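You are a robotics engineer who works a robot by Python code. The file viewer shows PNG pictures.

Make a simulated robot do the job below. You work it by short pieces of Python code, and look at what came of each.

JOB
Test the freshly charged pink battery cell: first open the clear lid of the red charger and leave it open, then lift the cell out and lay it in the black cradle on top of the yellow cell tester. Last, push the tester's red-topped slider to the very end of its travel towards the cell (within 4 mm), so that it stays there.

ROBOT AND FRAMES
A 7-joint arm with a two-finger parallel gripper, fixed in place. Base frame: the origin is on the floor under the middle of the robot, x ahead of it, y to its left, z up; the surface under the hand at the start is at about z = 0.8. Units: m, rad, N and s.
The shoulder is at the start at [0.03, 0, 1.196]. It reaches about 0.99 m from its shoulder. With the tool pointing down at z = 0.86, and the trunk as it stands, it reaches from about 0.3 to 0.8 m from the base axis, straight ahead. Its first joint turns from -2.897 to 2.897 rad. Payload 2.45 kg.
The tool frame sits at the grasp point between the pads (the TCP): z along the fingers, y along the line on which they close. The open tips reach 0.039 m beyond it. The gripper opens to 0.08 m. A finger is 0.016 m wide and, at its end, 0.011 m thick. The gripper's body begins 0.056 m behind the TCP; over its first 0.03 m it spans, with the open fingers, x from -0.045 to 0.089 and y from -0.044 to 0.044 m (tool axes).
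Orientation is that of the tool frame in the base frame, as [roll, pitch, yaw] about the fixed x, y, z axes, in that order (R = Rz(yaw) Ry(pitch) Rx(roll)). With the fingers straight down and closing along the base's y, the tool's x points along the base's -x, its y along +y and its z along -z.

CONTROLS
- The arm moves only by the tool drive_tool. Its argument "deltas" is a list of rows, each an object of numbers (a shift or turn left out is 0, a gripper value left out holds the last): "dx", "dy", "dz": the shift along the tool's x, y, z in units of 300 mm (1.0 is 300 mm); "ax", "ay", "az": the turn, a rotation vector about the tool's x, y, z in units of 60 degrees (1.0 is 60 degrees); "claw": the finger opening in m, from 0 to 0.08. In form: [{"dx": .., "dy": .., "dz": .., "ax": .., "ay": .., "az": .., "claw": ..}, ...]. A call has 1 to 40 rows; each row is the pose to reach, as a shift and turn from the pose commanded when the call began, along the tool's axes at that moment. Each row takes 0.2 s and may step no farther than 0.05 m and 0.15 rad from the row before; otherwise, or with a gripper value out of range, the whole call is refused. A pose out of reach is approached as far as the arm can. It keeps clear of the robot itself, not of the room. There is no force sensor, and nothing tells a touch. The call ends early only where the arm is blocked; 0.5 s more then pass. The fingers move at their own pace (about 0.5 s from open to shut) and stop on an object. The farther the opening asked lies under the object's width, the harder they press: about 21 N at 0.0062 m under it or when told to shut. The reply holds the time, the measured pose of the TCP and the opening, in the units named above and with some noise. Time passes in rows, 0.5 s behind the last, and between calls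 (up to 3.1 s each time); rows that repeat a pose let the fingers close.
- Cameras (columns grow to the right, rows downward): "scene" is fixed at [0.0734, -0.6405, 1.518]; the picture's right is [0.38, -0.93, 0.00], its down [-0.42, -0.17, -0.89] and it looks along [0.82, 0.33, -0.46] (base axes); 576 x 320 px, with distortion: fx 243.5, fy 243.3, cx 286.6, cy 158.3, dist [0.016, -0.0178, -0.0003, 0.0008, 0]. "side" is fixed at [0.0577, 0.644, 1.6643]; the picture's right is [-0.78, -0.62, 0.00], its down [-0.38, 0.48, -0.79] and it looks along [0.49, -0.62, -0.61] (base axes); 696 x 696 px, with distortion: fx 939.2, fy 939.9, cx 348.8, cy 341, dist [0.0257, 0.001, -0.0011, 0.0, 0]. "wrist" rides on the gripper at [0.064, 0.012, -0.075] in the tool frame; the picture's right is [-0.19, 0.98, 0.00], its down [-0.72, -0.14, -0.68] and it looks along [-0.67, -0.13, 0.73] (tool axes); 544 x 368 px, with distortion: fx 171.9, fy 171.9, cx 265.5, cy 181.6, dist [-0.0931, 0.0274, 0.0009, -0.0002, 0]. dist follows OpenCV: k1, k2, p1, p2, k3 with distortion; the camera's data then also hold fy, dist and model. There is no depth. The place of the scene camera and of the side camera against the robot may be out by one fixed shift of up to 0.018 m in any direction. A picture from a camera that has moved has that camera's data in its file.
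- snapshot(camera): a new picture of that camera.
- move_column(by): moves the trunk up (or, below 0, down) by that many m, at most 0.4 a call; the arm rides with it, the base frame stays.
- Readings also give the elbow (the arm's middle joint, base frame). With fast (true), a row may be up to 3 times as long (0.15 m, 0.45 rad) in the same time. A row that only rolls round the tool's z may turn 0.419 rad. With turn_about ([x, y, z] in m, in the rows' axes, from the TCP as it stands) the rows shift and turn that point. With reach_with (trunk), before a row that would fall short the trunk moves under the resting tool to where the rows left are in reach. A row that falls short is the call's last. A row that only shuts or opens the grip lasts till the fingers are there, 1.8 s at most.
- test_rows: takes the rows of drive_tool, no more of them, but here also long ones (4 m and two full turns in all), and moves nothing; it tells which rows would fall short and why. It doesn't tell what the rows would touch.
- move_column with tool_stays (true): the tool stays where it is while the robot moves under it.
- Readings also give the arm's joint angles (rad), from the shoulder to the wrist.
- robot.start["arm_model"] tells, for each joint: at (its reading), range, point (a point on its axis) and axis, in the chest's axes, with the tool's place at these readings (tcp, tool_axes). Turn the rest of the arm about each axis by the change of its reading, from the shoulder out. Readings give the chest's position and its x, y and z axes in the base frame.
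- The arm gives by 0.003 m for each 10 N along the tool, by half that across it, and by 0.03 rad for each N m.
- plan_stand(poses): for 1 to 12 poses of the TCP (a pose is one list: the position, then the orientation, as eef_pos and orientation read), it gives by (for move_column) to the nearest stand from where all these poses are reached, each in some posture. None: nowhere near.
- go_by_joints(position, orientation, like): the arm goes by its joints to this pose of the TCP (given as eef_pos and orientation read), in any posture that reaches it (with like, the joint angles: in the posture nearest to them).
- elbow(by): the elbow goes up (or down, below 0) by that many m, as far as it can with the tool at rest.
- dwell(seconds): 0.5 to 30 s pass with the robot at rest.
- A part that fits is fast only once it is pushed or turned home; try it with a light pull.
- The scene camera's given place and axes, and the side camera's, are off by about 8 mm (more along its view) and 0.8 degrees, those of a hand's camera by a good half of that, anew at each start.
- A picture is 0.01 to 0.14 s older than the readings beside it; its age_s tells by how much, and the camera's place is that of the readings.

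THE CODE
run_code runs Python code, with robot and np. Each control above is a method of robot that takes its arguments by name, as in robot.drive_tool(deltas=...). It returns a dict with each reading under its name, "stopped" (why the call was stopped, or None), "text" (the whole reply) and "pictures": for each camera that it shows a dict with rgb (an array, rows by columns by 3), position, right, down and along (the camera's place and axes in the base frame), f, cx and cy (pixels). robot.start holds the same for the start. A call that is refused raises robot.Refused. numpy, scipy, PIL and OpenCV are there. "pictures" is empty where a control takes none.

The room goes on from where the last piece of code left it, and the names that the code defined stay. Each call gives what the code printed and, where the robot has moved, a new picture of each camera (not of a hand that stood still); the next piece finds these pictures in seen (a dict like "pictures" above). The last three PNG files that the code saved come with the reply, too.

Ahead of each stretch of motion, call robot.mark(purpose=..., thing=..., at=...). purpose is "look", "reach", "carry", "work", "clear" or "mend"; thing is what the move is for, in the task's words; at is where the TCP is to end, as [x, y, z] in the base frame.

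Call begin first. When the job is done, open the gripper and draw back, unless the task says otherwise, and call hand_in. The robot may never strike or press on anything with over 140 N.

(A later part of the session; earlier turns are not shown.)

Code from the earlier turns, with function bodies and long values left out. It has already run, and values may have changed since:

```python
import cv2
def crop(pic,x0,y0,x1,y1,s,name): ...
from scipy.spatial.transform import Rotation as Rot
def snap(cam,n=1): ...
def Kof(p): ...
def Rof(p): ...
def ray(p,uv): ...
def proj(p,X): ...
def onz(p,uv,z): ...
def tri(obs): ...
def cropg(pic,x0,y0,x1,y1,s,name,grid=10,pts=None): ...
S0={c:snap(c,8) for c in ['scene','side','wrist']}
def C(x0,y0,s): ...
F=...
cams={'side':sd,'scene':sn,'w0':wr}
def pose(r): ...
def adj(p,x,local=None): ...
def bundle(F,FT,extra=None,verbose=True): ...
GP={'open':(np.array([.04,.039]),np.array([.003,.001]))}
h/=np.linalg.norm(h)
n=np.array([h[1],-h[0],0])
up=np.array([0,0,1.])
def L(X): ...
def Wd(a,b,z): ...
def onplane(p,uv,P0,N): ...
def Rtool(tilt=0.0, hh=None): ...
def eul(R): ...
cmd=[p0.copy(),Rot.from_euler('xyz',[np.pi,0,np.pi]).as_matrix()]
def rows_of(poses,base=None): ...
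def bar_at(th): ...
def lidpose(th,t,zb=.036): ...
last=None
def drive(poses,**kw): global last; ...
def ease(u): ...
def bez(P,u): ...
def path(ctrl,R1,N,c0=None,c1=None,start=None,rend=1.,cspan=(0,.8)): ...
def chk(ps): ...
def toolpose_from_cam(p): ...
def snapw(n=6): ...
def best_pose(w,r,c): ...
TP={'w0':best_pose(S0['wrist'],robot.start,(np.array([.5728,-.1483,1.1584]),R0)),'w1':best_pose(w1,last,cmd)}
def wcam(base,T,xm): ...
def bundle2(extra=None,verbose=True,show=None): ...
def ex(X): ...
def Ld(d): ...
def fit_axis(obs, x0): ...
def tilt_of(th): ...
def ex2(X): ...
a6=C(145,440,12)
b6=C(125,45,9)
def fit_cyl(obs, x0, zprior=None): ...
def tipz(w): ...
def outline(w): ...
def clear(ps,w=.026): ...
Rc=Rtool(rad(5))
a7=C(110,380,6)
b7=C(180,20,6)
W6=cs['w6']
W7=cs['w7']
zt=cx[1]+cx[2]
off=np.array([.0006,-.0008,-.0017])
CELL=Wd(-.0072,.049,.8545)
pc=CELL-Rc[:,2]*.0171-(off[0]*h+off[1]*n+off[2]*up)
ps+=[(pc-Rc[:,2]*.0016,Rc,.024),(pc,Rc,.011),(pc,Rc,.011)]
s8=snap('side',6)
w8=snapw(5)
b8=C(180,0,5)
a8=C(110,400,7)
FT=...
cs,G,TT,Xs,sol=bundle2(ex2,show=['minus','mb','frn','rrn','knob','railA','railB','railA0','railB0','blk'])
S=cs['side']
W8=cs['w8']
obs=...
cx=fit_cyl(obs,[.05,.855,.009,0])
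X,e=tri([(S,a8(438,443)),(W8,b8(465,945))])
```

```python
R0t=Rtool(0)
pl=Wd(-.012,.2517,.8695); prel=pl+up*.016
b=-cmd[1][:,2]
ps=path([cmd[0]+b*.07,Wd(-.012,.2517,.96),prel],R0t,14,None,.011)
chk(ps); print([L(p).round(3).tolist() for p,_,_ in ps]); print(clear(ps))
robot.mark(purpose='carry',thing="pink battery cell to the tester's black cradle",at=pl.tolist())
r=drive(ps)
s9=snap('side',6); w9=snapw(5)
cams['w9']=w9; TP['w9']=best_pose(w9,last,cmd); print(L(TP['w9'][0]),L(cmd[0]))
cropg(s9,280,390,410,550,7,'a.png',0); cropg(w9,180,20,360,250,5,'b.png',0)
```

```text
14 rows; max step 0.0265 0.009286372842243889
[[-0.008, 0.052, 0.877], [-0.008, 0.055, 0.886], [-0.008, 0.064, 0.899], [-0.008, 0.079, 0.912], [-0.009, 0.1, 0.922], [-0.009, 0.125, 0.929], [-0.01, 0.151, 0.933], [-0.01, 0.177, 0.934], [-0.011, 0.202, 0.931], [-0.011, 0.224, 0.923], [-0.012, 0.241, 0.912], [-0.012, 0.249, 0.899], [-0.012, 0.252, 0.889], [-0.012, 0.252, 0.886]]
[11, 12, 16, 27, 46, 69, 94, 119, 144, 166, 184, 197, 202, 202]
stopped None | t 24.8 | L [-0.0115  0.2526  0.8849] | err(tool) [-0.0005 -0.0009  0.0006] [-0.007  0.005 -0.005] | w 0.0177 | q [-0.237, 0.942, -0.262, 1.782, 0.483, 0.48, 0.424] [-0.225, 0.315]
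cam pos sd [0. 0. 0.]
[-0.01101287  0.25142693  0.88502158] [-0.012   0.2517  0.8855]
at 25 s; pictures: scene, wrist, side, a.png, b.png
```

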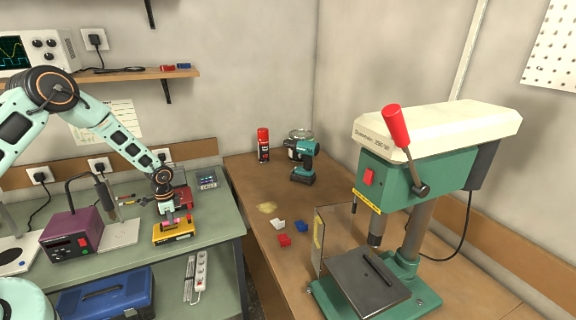

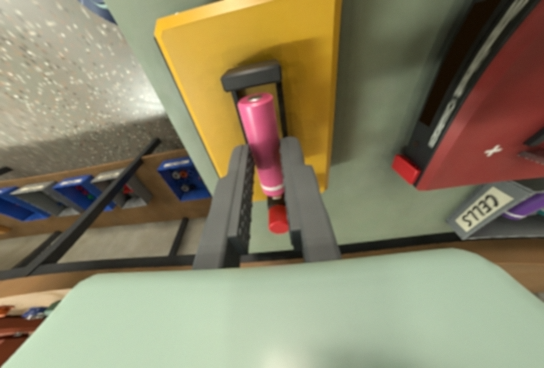

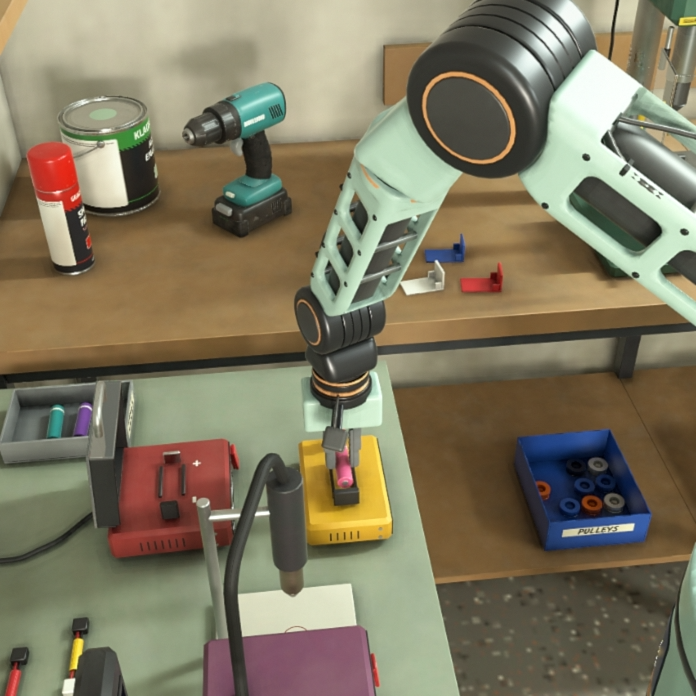

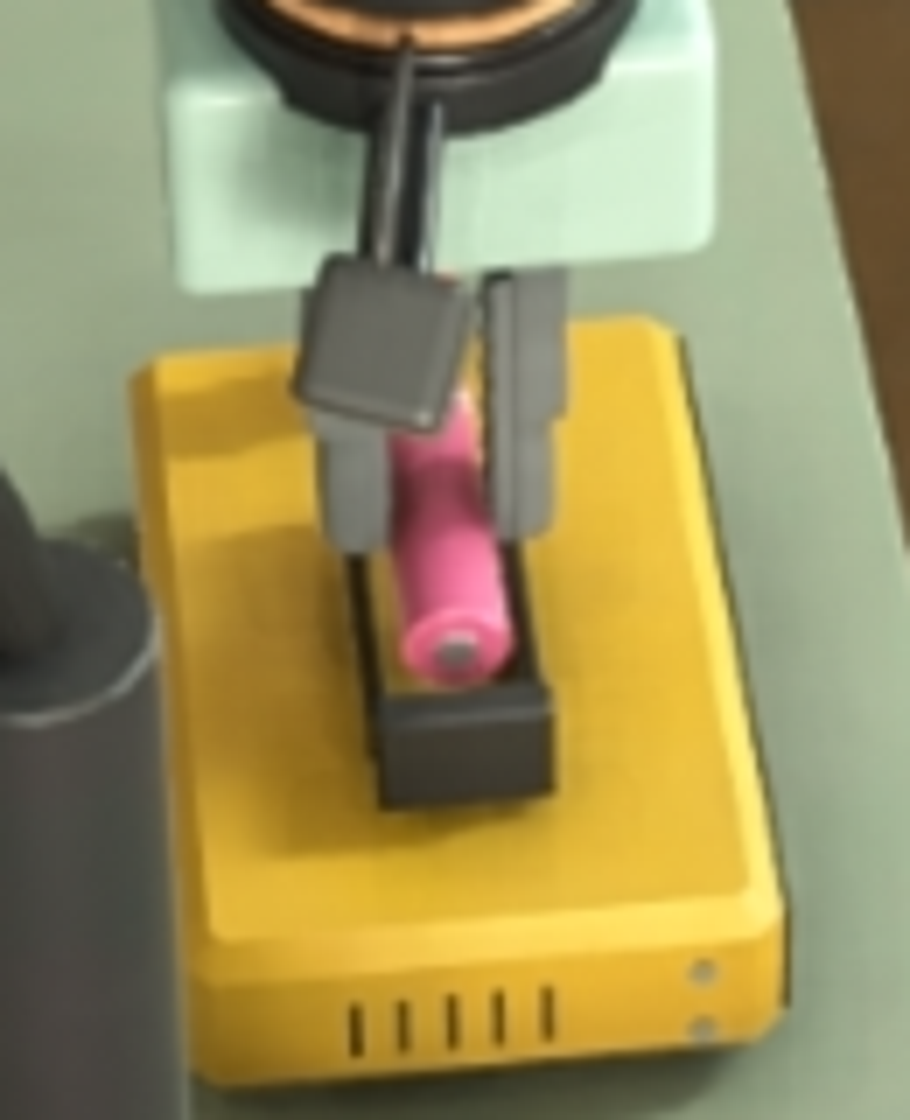

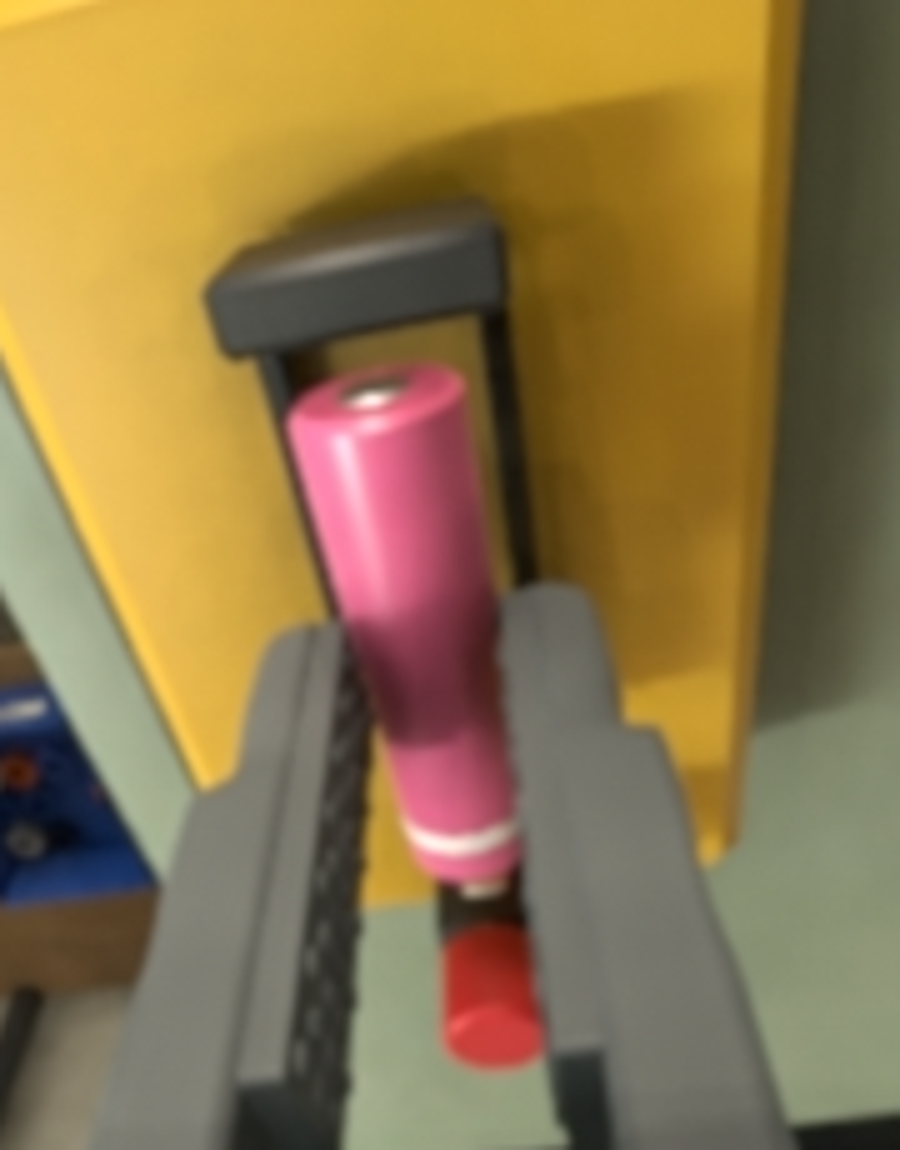

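```python
a9=C(280,390,7); b9=C(180,20,5)
F['knob']['w9']=b9(494,1034); F['blk']['w9']=b9(360,287)
F['cend']=dict(side=a9(456,650),w9=b9(373,393))
FT+=[('side','w9',1,1,1,a9(330,552),'18'),('side','w9',1,1,0,a9(390,550),'18'),('side','w9',-1,1,0,a9(499,542),'18'),('side','w9',-1,1,1,a9(552,537),'18'),
     ('w9','w9',-1,1,0,b9(340,620),'18'),('w9','w9',1,1,0,b9(499,594),'18')]
cs,G,TT,Xs,sol=bundle2(ex2,show=['cend','knob','railA','railB','railA0','railB0','blk'])
W9=cs['w9'];S=cs['side']
print('cell end in tool',TT['w9'][1].T@(Xs['cend']-TT['w9'][0]))
zr=Xs['railA'][2]
print('rails',[L(onz(W9,b9(*q),zr)).round(4) for q in[(272,365),(326,590),(493,325),(526,575)]])
print('block inner top edge',[L(onz(W9,b9(*q),Xs['blk'][2])).round(4) for q in[(232,358),(507,305)]])
print('tool rot',Rot.from_matrix(cmd[1].T@TT['w9'][1]).as_rotvec())
cropg(S0['wrist'],360,12,395,45,24,'a.png',0)
```

```text
cost 52.98898113067895
[[ 0.0055  0.0013 -0.0001  0.0084 -0.0086  0.004 ]
 [-0.0116 -0.0078  0.0014 -0.003   0.0017 -0.0111]
 [-0.0076 -0.0016  0.0063  0.0002 -0.0018 -0.0088]] [-0.0065 -0.0114  0.0022  0.007   0.0097] {'18': array([0.00942558, 0.0201085 ]), '28': array([0.01489503, 0.02251943]), 'open': array([0.04077579, 0.03862649])}
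cend [-0.0424  0.2516  0.8647] {'side': (0.3, -0.1), 'w9': (0.3, -0.1)}
knob [0.0519 0.2525 0.8784] {'side': (0.4, 0.1), 'scene': (0.3, -0.4), 'w0': (0.1, 0.6), 'w1': (-0.5, -0.5), 'w9': (0.5, 0.4)}
railA [0.0043 0.2381 0.8437] {'side': (-0.1, 0.2), 'scene': (0.0, -0.1), 'w0': (0.2, -0.3), 'w1': (0.0, 0.5)}
railB [0.0041 0.2652 0.8437] {'side': (-0.0, 0.1), 'scene': (-0.3, 0.2), 'w0': (0.3, -0.2), 'w1': (0.2, 0.4)}
railA0 [-0.0433  0.2376  0.8437] {'w0': (0.2, 0.3), 'w1': (-0.1, 0.0), 'scene': (-0.0, 0.0)}
railB0 [-0.0433  0.2649  0.8438] {'w0': (-0.3, -0.2), 'w1': (0.1, -0.1), 'scene': (-0.1, -0.1)}
blk [-0.0511  0.2517  0.8596] {'side': (0.1, 0.3), 'scene': (-0.4, -0.5), 'w0': (0.3, 0.9), 'w1': (0.4, -0.2), 'w9': (-0.9, 0.2)}
[('side', 'w0', [-0.2, -0.3]), ('side', 'w0', [0.3, -0.3]), ('side', 'w0', [0.6, 0.6]), ('side', 'w0', [-0.1, -0.1]), ('side', 'w0', [-0.3, 0.3]), ('side', 'w0', [-0.4, -0.4]), ('w0', 'w0', [0.5, -0.2]), ('w0', 'w0', [-0.3, -0.3]), ('w0', 'w0', [0.0, -0.4]), ('w0', 'w0', [0.0, 0.8]), ('scene', 'w0', [0.6, -0.0]), ('scene', 'w0', [-0.2, 0.2]), ('side', 'w1', [-0.3, -0.3]), ('side', 'w1', [-0.1, 1.2]), ('side', 'w1', [0.5, 0.3]), ('side', 'w1', [-0.2, -0.3]), ('side', 'w1', [-0.1, 0.5]), ('side', 'w1', [0.6, 0.2]), ('w1', 'w1', [-0.2, -0.3]), ('w1', 'w1', [-0.2, 0.7]), ('w1', 'w1', [-1.3, -0.6]), ('side', 'w7', [0.4, 0.1]), ('side', 'w7', [0.4, -0.7]), ('side', 'w7', [0.2, -0.3]), ('side', 'w7', [-0.1, -0.0]), ('w7', 'w7', [0.4, 0.1]), ('w7', 'w7', [-0.3, -1.5]), ('w7', 'w7', [0.5, 0.2]), ('side', 'w8', [0.1, 0.3]), ('side', 'w8', [-0.0, -0.4]), ('side', 'w8', [0.4, 0.0]), ('side', 'w8', [0.2, 0.3]), ('w8', 'w8', [0.7, 0.4]), ('w8', 'w8', [0.5, 0.3]), ('side', 'w9', [0.2, 0.3]), ('side', 'w9', [-0.3, -0.1]), ('side', 'w9', [-0.1, -0.4]), ('side', 'w9',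 [0.3, -0.4]), ('w9', 'w9', [0.3, 0.0]), ('w9', 'w9', [0.3, -0.1])]
w0 [0.1091 0.3727 1.1589]
w1 [0.0017 0.1981 0.9386]
w6 [ 0.0013 -0.012   0.9996]
w7 [-0.0068  0.0516  0.8995]
w8 [-0.007   0.0507  0.8735]
w9 [-0.011   0.2517  0.8851]
cell end in tool [0.03133485 0.00013447 0.0205325 ]
rails [array([-0.0421,  0.2652,  0.8437]), array([-0.0115,  0.2665,  0.8437]), array([-0.0417,  0.2385,  0.8437]), array([-0.0086,  0.2383,  0.8437])]
block inner top edge [array([-0.0472,  0.2657,  0.8596]), array([-0.0469,  0.2374,  0.8596])]
tool rot [-0.0058661   0.00453598 -0.00453564]
at 25 s; pictures: a.png
```

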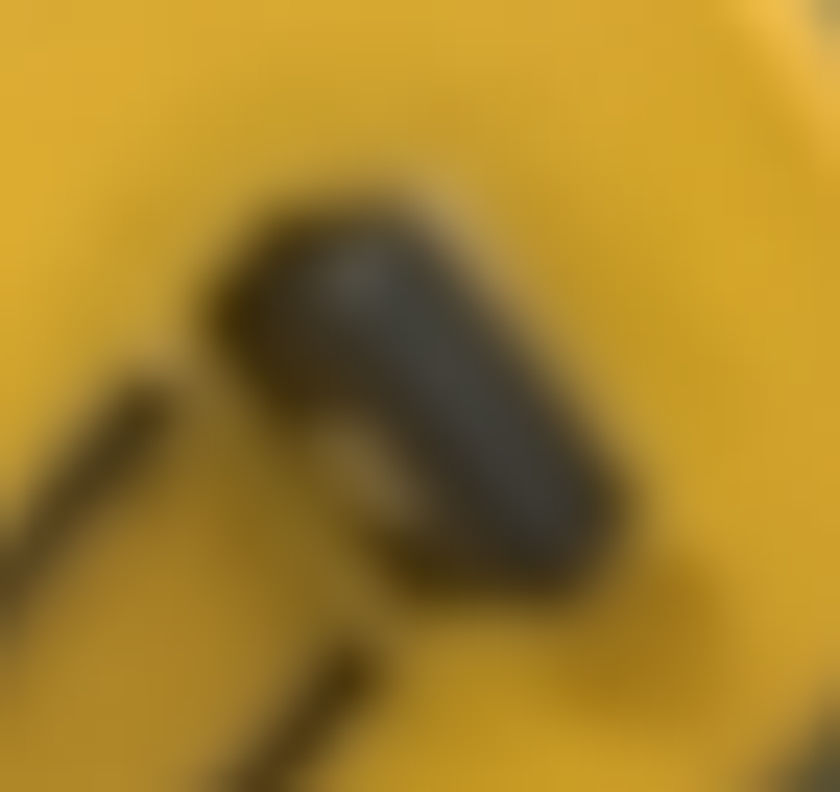

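```python
pl=cmd[0]-up*.0165-h*.001
ps=path([pl],R0t,5,None,.011)+[(pl,R0t,.011)]
r=drive(ps)
print('off',L(pose(r)[0])-L(pl))
robot.mark(purpose='clear',thing="pink battery cell, laid in the cradle",at=(pl+up*.002).tolist())
r=drive([(pl,R0t,.025)])
s10=snap('side',6); w10=snapw(5)
cams['w10']=w10; TP['w10']=best_pose(w10,last,cmd); print(L(TP['w10'][0]),L(cmd[0]))
cropg(s10,280,390,410,550,7,'a.png',0); cropg(w10,180,20,360,270,4,'b.png',0)
```

```text
stopped None | t 26.2 | L [-0.012   0.2514  0.8684] | err(tool) [-0.001   0.0003  0.0006] [-0.007  0.005 -0.005] | w 0.0177 | q [-0.229, 0.976, -0.246, 1.77, 0.49, 0.456, 0.419] [-0.225, 0.315]
off [ 0.00097113 -0.00027589 -0.0006    ]
stopped None | t 27.0 | L [-0.0108  0.2508  0.8678] | err(tool) [-0.0022  0.0009  0.0012] [ 0.003  0.005 -0.004] | w 0.0252 | q [-0.236, 0.981, -0.255, 1.761, 0.487, 0.469, 0.426] [-0.225, 0.315]
cam pos sd [0. 0. 0.]
[-0.01137201  0.25082433  0.86837881] [-0.013   0.2517  0.869 ]
at 27 s; pictures: scene, wrist, side, a.png, b.png
```

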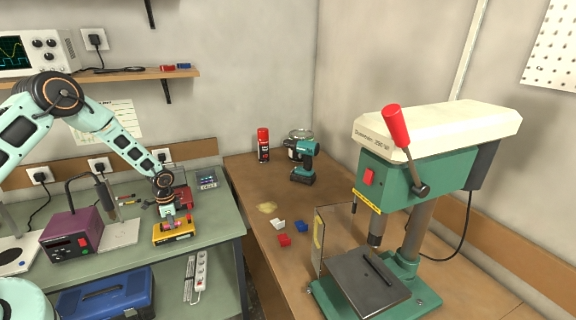

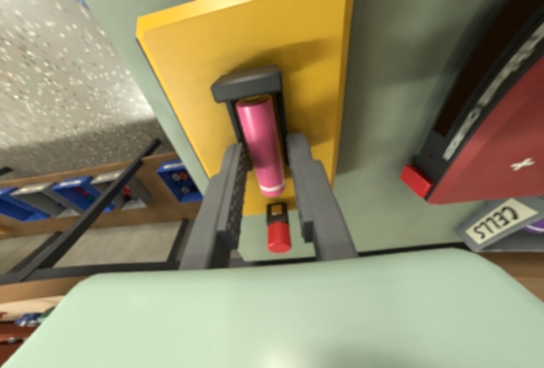

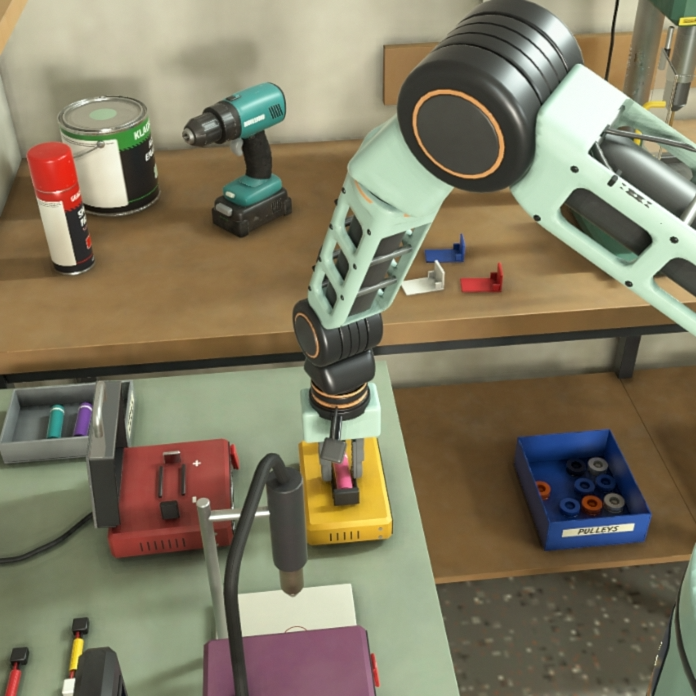

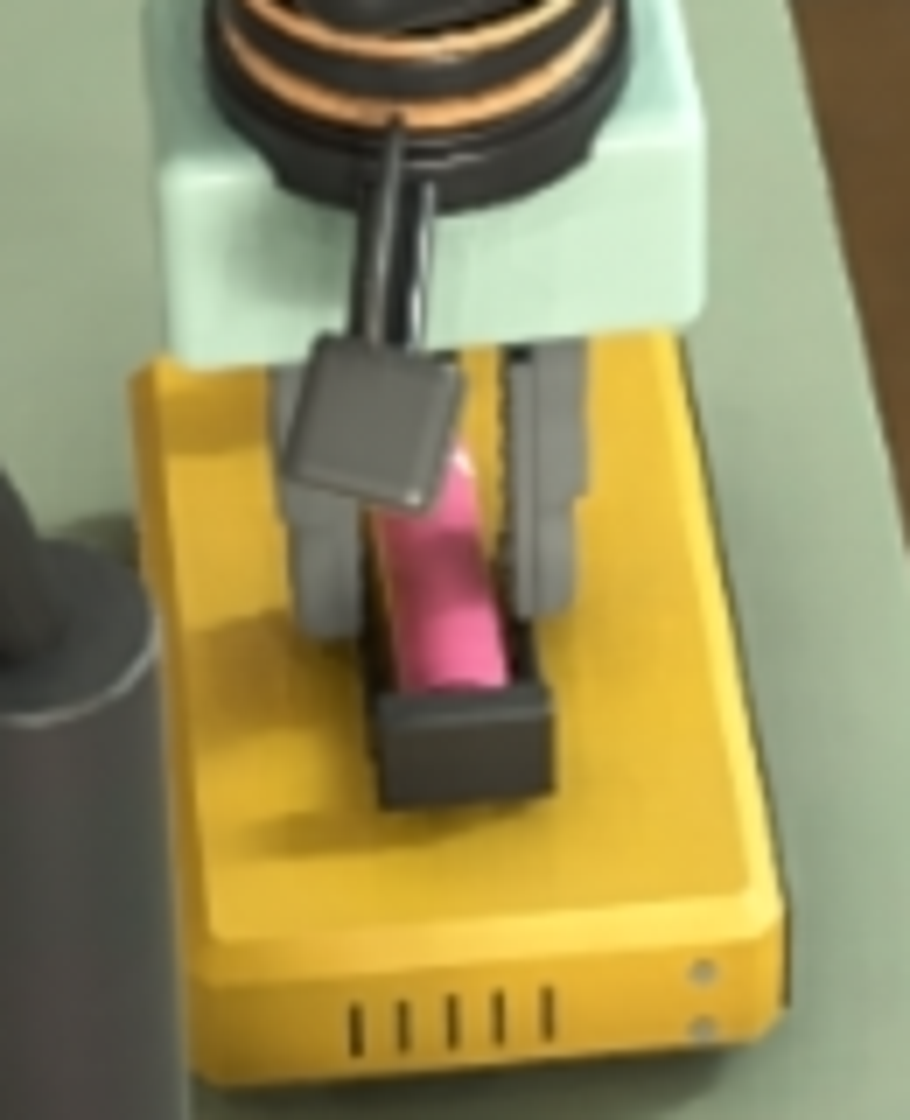

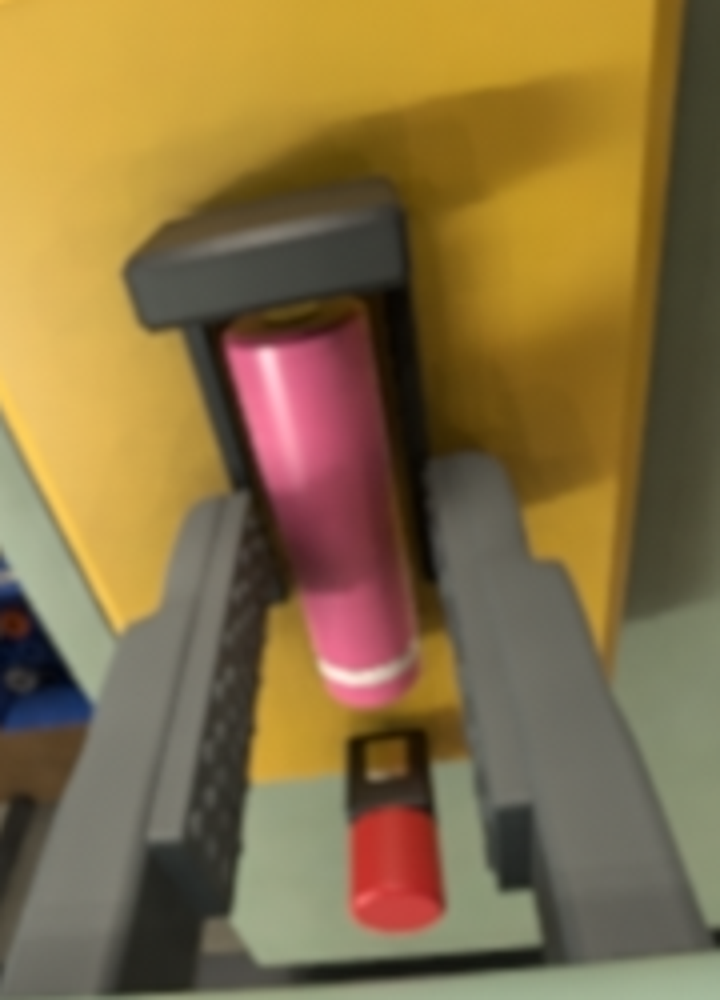

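```python
pp=Wd(.075,.252,.8755)
ps=path([cmd[0]+up*.06,Wd(.092,.252,.965),pp],R0t,11,None,.025)
cl=[.025,.025,.025,.025,.016,.008,.002,.002,.002,.002,.002]
ps=[(p,R,c) for (p,R,_),c in zip(ps,cl)]
chk(ps); print([(L(p)[0].round(3).item(),round(p[2]-tipz(c),3).item()) for p,_,c in ps])
```

```text
11 rows; max step 0.0222 3.6670556569229265e-19
[(-0.013, 0.85), (-0.011, 0.861), (-0.005, 0.875), (0.008, 0.89), (0.026, 0.905), (0.047, 0.912), (0.067, 0.907), (0.076, 0.89), (0.077, 0.874), (0.076, 0.864), (0.075, 0.86)]
at 27 s; pictures: none, as the robot has not moved
```

```python
robot.mark(purpose='reach',thing="tester's red-topped slider",at=pp.tolist())
r=drive(ps)
s11=snap('side',6); w11=snapw(5)
cams['w11']=w11; TP['w11']=best_pose(w11,last,cmd); print(L(TP['w11'][0]),L(cmd[0]))
cropg(s11,280,370,410,550,6,'a.png',0); cropg(w11,170,0,350,220,5,'b.png',0)
```

```text
stopped None | t 29.6 | L [0.0757 0.2503 0.874 ] | err(tool) [-0.0007  0.0017  0.0015] [ 0.002 -0.004 -0.003] | w 0.0015 | q [-0.147, 1.058, -0.309, 1.538, 0.469, 0.62, 0.377] [-0.225, 0.315]
cam pos sd [0. 0. 0.]
[0.0757809  0.25085675 0.87498491] [0.075  0.252  0.8755]
at 30 s; pictures: scene, wrist, side, a.png, b.png
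```

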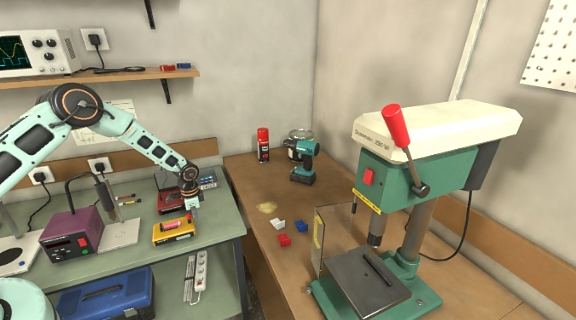

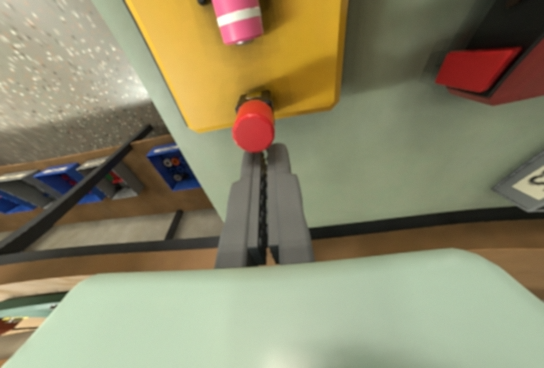

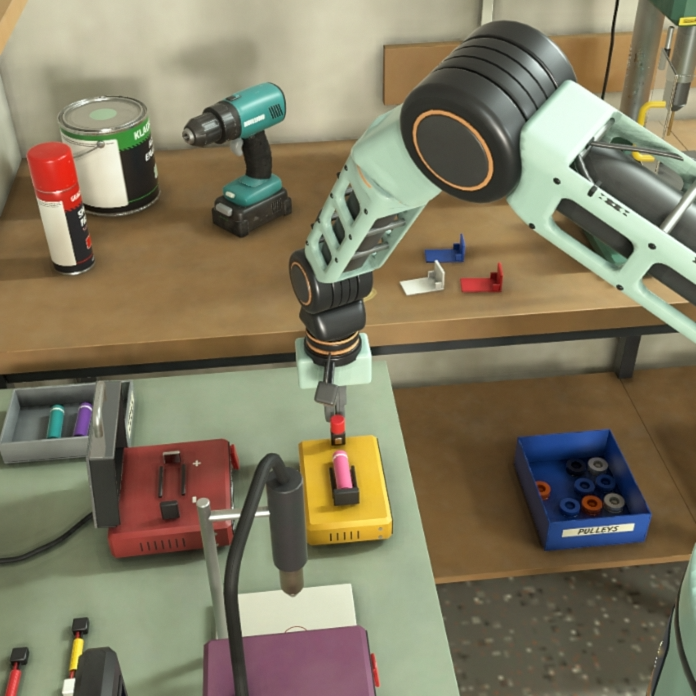

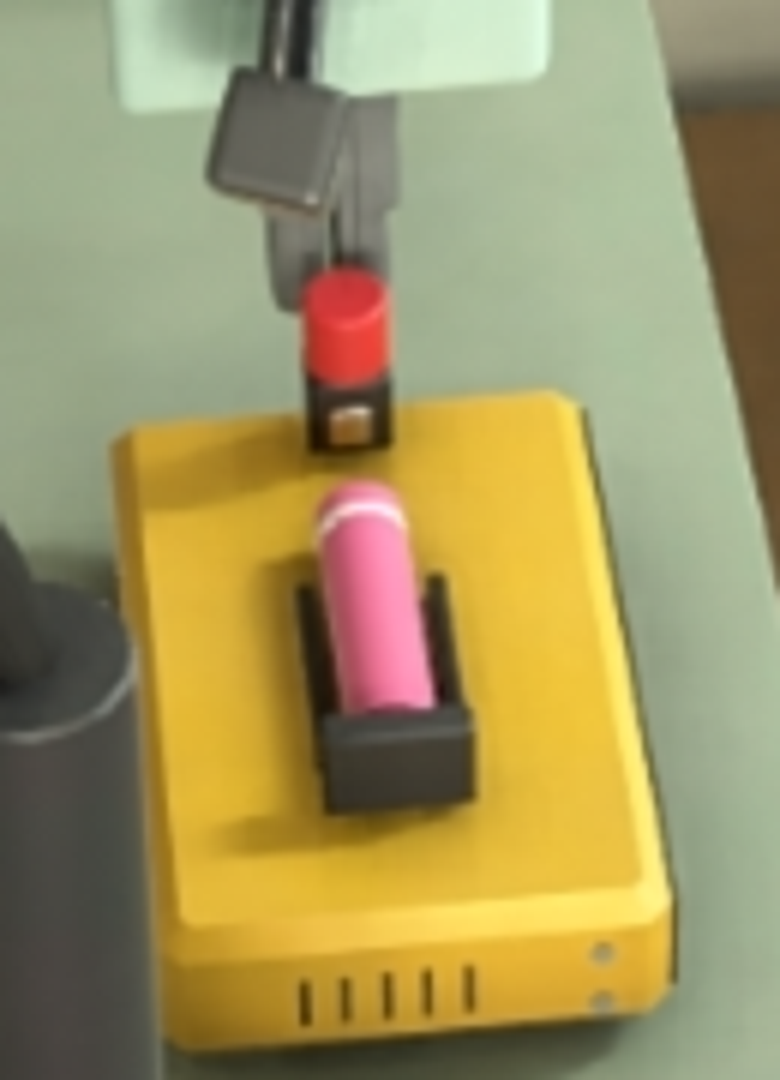

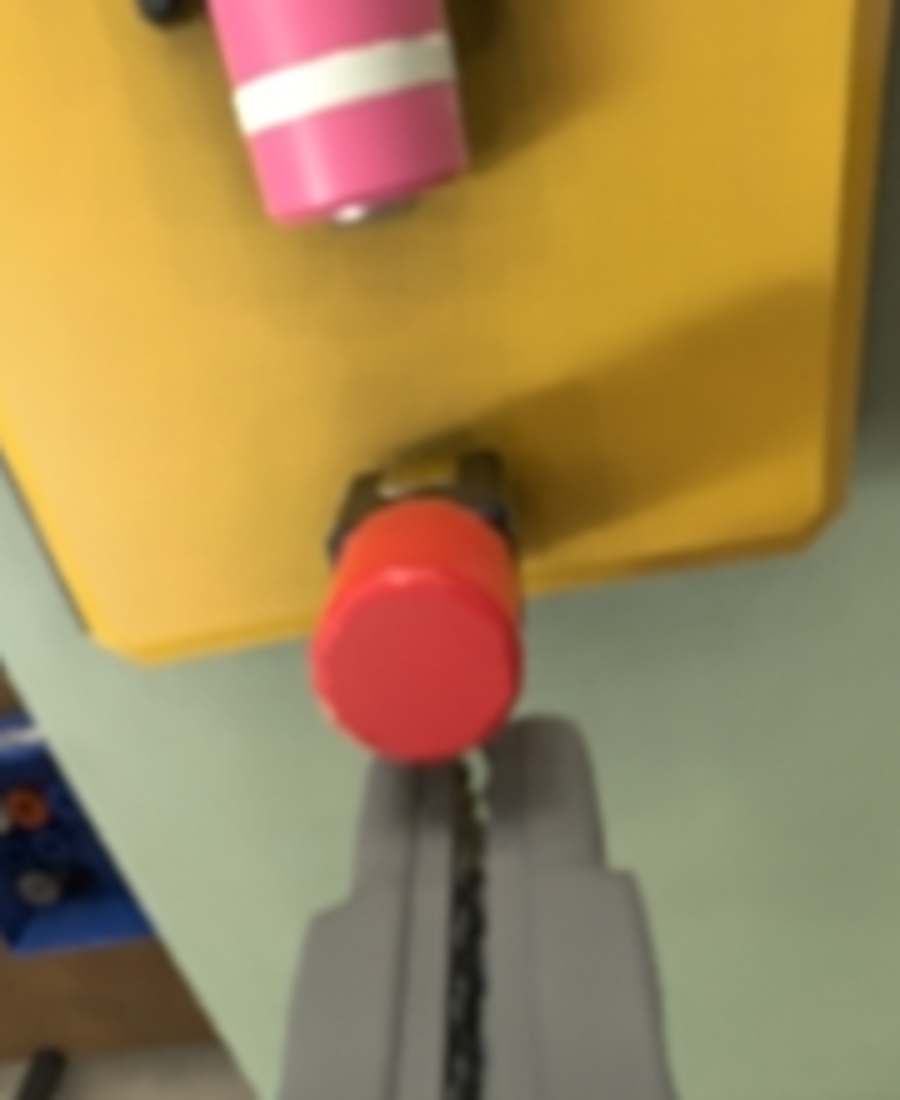

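```python
b11=C(170,0,5); a11=C(280,370,6)
F['knob']['w11']=b11(417,668); F['railB']['w11']=b11(158,8)
cs,G,TT,Xs,sol=bundle2(ex2,verbose=False); W11=cs['w11']; S=cs['side']
print('knob',L(Xs['knob']),'tcp',L(TT['w11'][0]))
print('cell rim',L(onz(W11,b11(275,218),.8484)),L(onz(W11,b11(466,170),.8484)),'nub',L(onz(W11,b11(372,218),.8484)))
X,e=tri([(S,a11(349,410)),(W11,b11(418,482))]); print('contact top',L(X),e)
print('foot',L(onz(W11,b11(352,478),.8393)),L(onz(W11,b11(497,452),.8393)))
print('knob rim',[L(onz(W11,b11(*q),Xs['knob'][2]-.0005)).round(4) for q in[(400,566),(432,762),(313,670),(521,660)]])
```

```text
knob [0.05153793 0.25220579 0.8784024 ] tcp [0.07577318 0.25104919 0.87530496]
cell rim [0.02009095 0.25958112 0.8484    ] [0.01997001 0.24210962 0.8484    ] nub [0.02180194 0.25104178 0.8484    ]
contact top [0.04328097 0.25145066 0.8550636 ] [array([-0.1, -0. ]), array([-0.1,  0. ])]
foot [0.04568652 0.26063854 0.8393    ] [0.04600722 0.24373267 0.8393    ]
knob rim [array([0.0429, 0.2514, 0.8779]), array([0.061 , 0.2529, 0.8779]), array([0.0502, 0.2608, 0.8779]), array([0.0525, 0.2434, 0.8779])]
at 30 s; pictures: none, as the robot has not moved
```

```python
pe=Wd(.046,.2527,.8755)
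ps=path([pe],R0t,8,None,.002); chk(ps)
robot.mark(purpose='work',thing="tester's red-topped slider",at=Wd(.042,.2527,.8755).tolist())
r=drive(ps)
s12=snap('side',6); w12=snapw(5)
cams['w12']=w12; T12=best_pose(w12,last,cmd); print(L(T12[0]),L(cmd[0]))
cropg(s12,280,370,410,550,6,'a.png',0); cropg(w12,170,0,350,220,5,'b.png',0)
def shift(A,B,box):
    x0,y0,x1,y1=box; f=lambda p: cv2.cvtColor(p['rgb'][y0:y1,x0:x1],cv2.COLOR_RGB2GRAY).astype(np.float32)
    M=np.eye(2,3,dtype=np.float32); cv2.findTransformECC(f(A),f(B),M,cv2.MOTION_TRANSLATION,(3,200,1e-6),None,1); return M[:,2].round(2)
print('tester front',shift(s11,s12,(322,522,398,552)),'block',shift(s11,s12,(328,492,364,510)))
```

```text
8 rows; max step 0.0053 0.0
stopped None | t 31.7 | L [0.0479 0.2526 0.8742] | err(tool) [-0.0019  0.0001  0.0013] [ 0.002 -0.004 -0.003] | w 0.0015 | q [-0.178, 1.023, -0.297, 1.623, 0.48, 0.565, 0.386] [-0.225, 0.315]
cam pos sd [0. 0. 0.]
[0.04740912 0.2520252  0.8750185 ] [0.046  0.2527 0.8755]
tester front [ 0. -0.] block [-0.02  0.01]
at 32 s; pictures: scene, wrist, side, a.png, b.png
```

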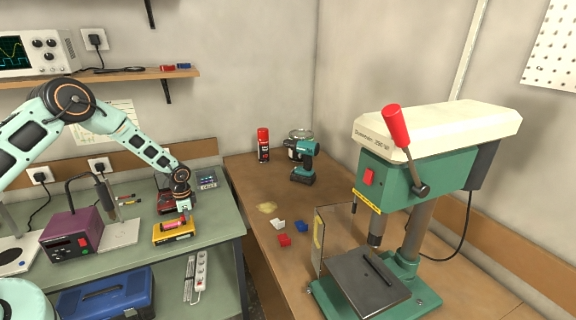

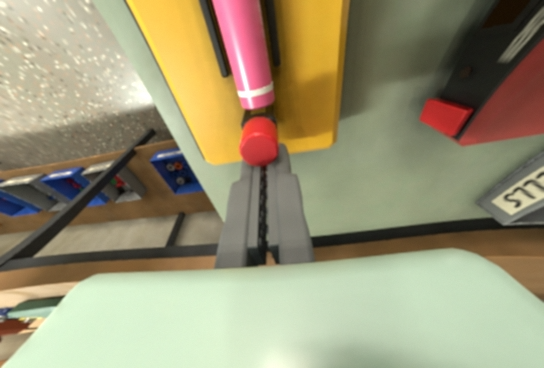

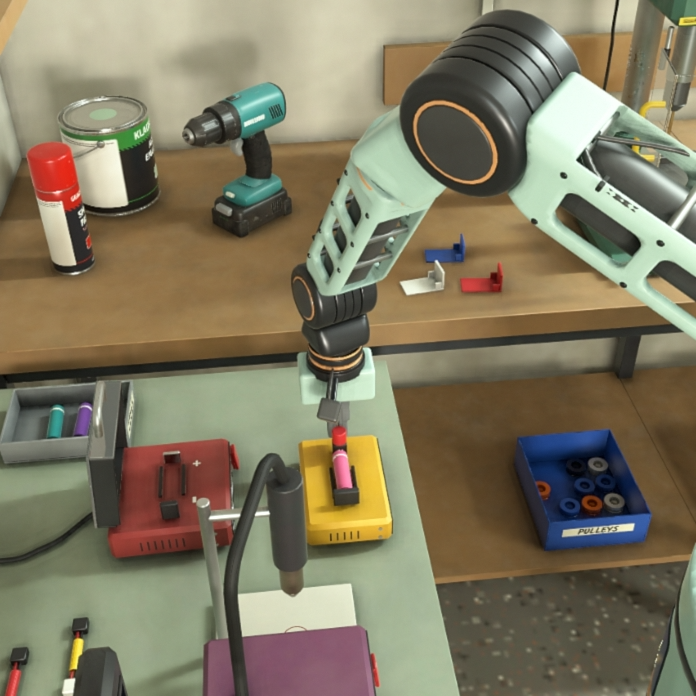

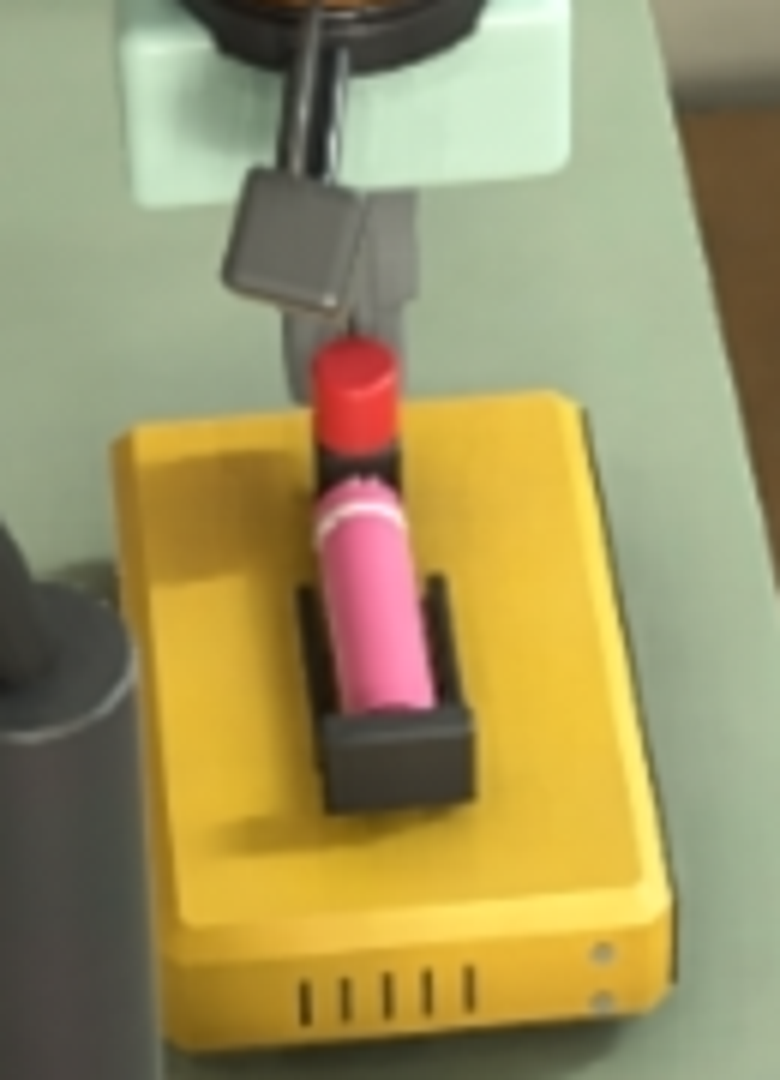

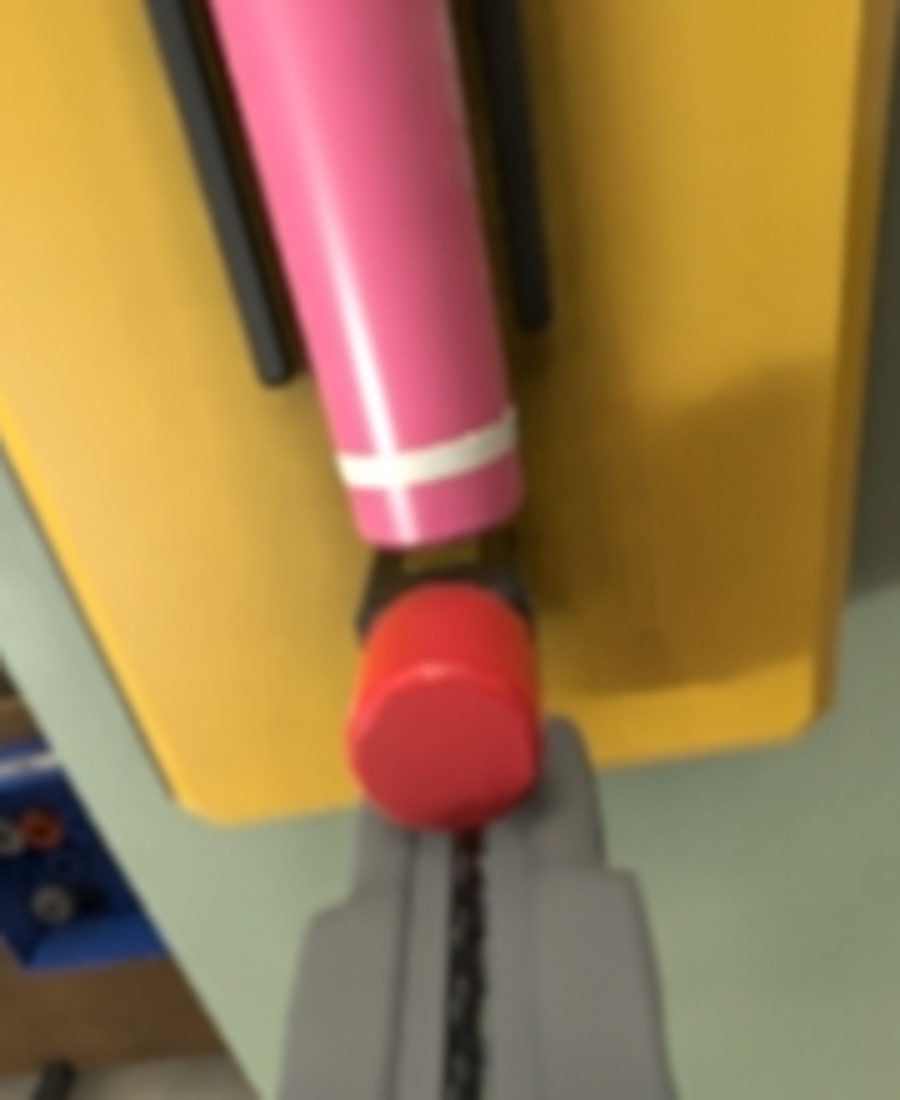

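```python
def knob_h(s):
    im=s['rgb'][405:465,320:360].astype(float); m=np.clip(((im[...,0]-im[...,1])-90)/50,0,1)*(im[...,2]<100)*(im[...,1]<100)
    col=m[:,15:24].mean(1); i=np.argmax(col>.5); y=405+i-1+(.5-col[i-1])/(col[i]-col[i-1]); return y
def kh(s): return L(onz(S,np.array([338.,knob_h(s)]),.8784))[0]
print('slider moved',kh(s11)-kh(s12))
pe=Wd(.0395,.2527,.8755)
ps=path([pe],R0t,5,None,.002)
r=drive(ps)
s13=snap('side',6); w13=snapw(5)
T13=best_pose(w13,last,cmd); print(L(T13[0]),L(cmd[0]))
print('slider moved',kh(s11)-kh(s13))
print('tester front',shift(s11,s13,(322,522,398,552)),'block',shift(s11,s13,(328,492,364,510)),'far corner',shift(s11,s13,(362,428,385,450)),'cell ring',shift(s11,s13,(331,453,351,464)))
cropg(s13,280,370,410,550,6,'a.png',0); cropg(w13,170,0,350,220,5,'b.png',0)
```

```text
slider moved 0.021468693472114983
stopped None | t 33.0 | L [0.0402 0.2526 0.8751] | err(tool) [-0.0007  0.0001  0.0004] [ 0.002 -0.004 -0.003] | w 0.0015 | q [-0.188, 1.016, -0.293, 1.644, 0.483, 0.553, 0.387] [-0.225, 0.315]
cam pos sd [0. 0. 0.]
[0.03965508 0.25178082 0.87506134] [0.0395 0.2527 0.8755]
slider moved 0.029750153933510107
tester front [0.03 0.04] block [-0.01  0.05] far corner [ 0.02 -0.03] cell ring [-0.02  2.67]
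at 33 s; pictures: scene, wrist, side, a.png, b.png
```

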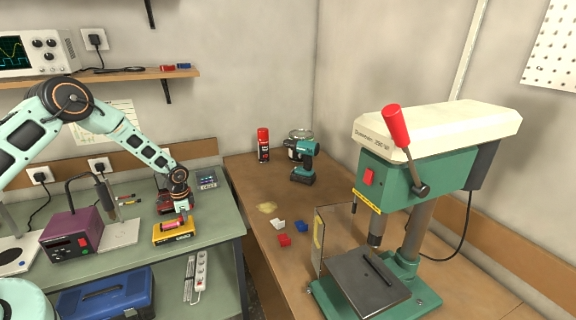

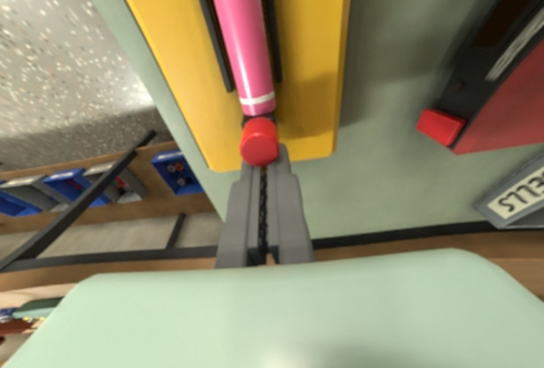

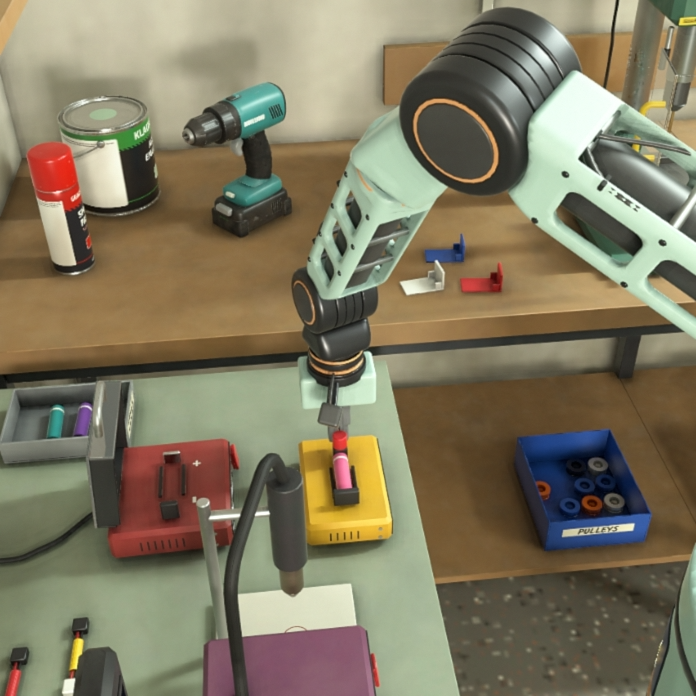

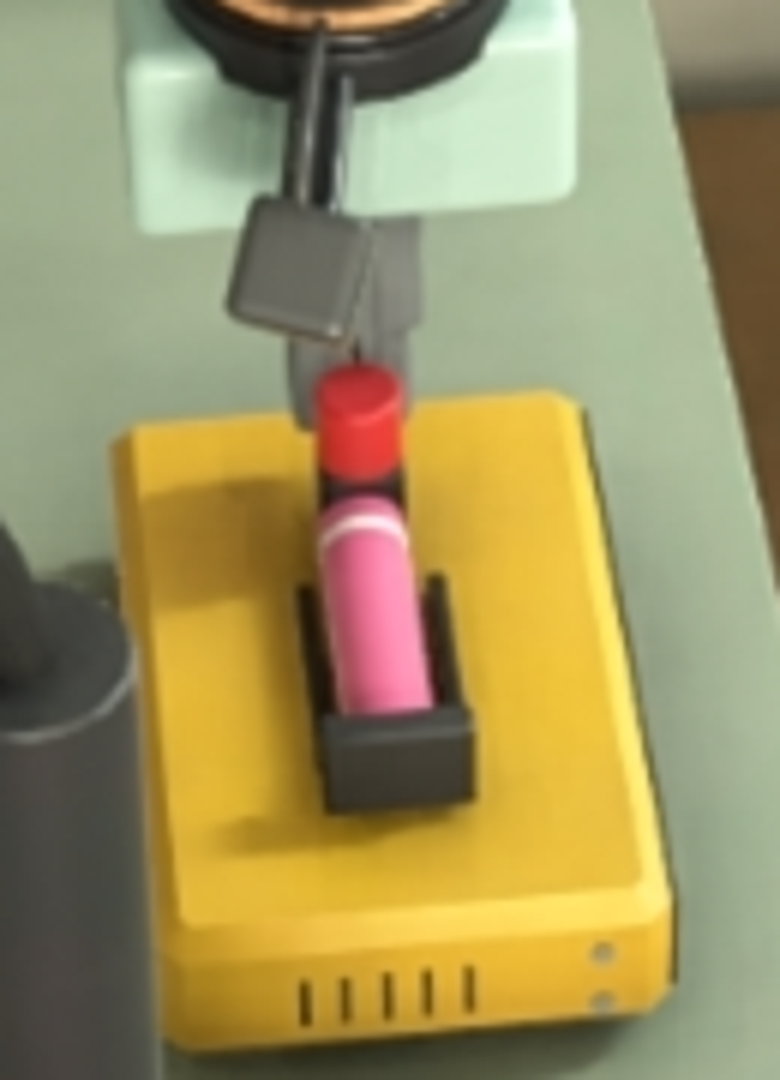

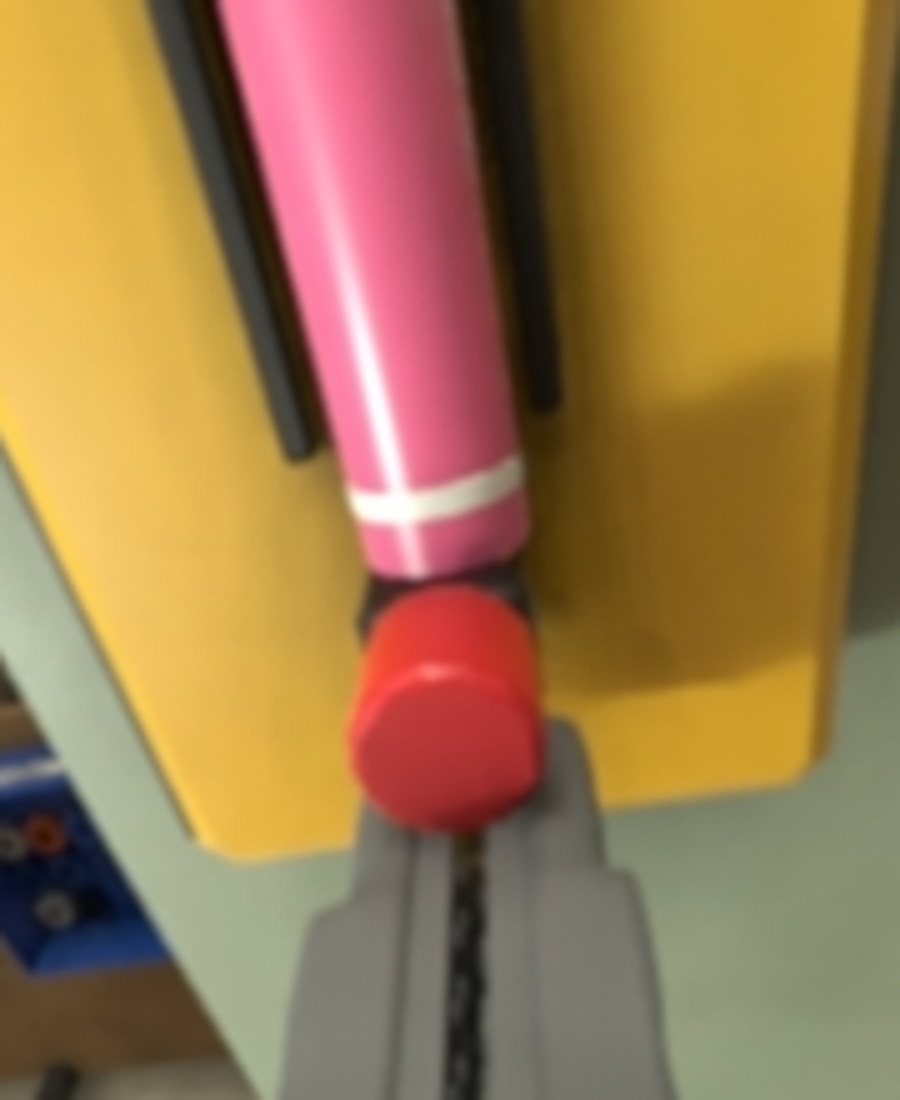

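```python
pe=Wd(.037,.2527,.8755)
ps=path([pe],R0t,3,None,.002)
r=drive(ps)
s14=snap('side',6); w14=snapw(5)
T14=best_pose(w14,last,cmd); print(L(T14[0]),L(cmd[0]))
print('slider moved',kh(s11)-kh(s14))
print('tester front',shift(s11,s14,(322,522,398,552)),'block',shift(s11,s14,(328,492,364,510)),'far corner',shift(s11,s14,(362,428,385,450)),'cell ring',shift(s13,s14,(331,455,351,466)),'knob',shift(s13,s14,(330,428,350,448)))
cropg(s14,280,370,410,550,6,'a.png',0); cropg(w14,170,0,350,220,5,'b.png',0)
```

```text
stopped None | t 34.3 | L [0.04   0.2529 0.8754] | err(tool) [-0.003  -0.0002  0.0001] [ 0.001 -0.005 -0.   ] | w 0.0002 | q [-0.19, 1.012, -0.295, 1.649, 0.483, 0.55, 0.389] [-0.225, 0.315]
cam pos sd [0. 0. 0.]
[0.03864789 0.25202812 0.87526963] [0.037  0.2527 0.8755]
slider moved 0.029870261536772906
tester front [0.06 0.12] block [0.07 0.06] far corner [0.19 0.03] cell ring [0.09 0.14] knob [ 0.07 -0.29]
at 34 s; pictures: scene, wrist, side, a.png, b.png
```

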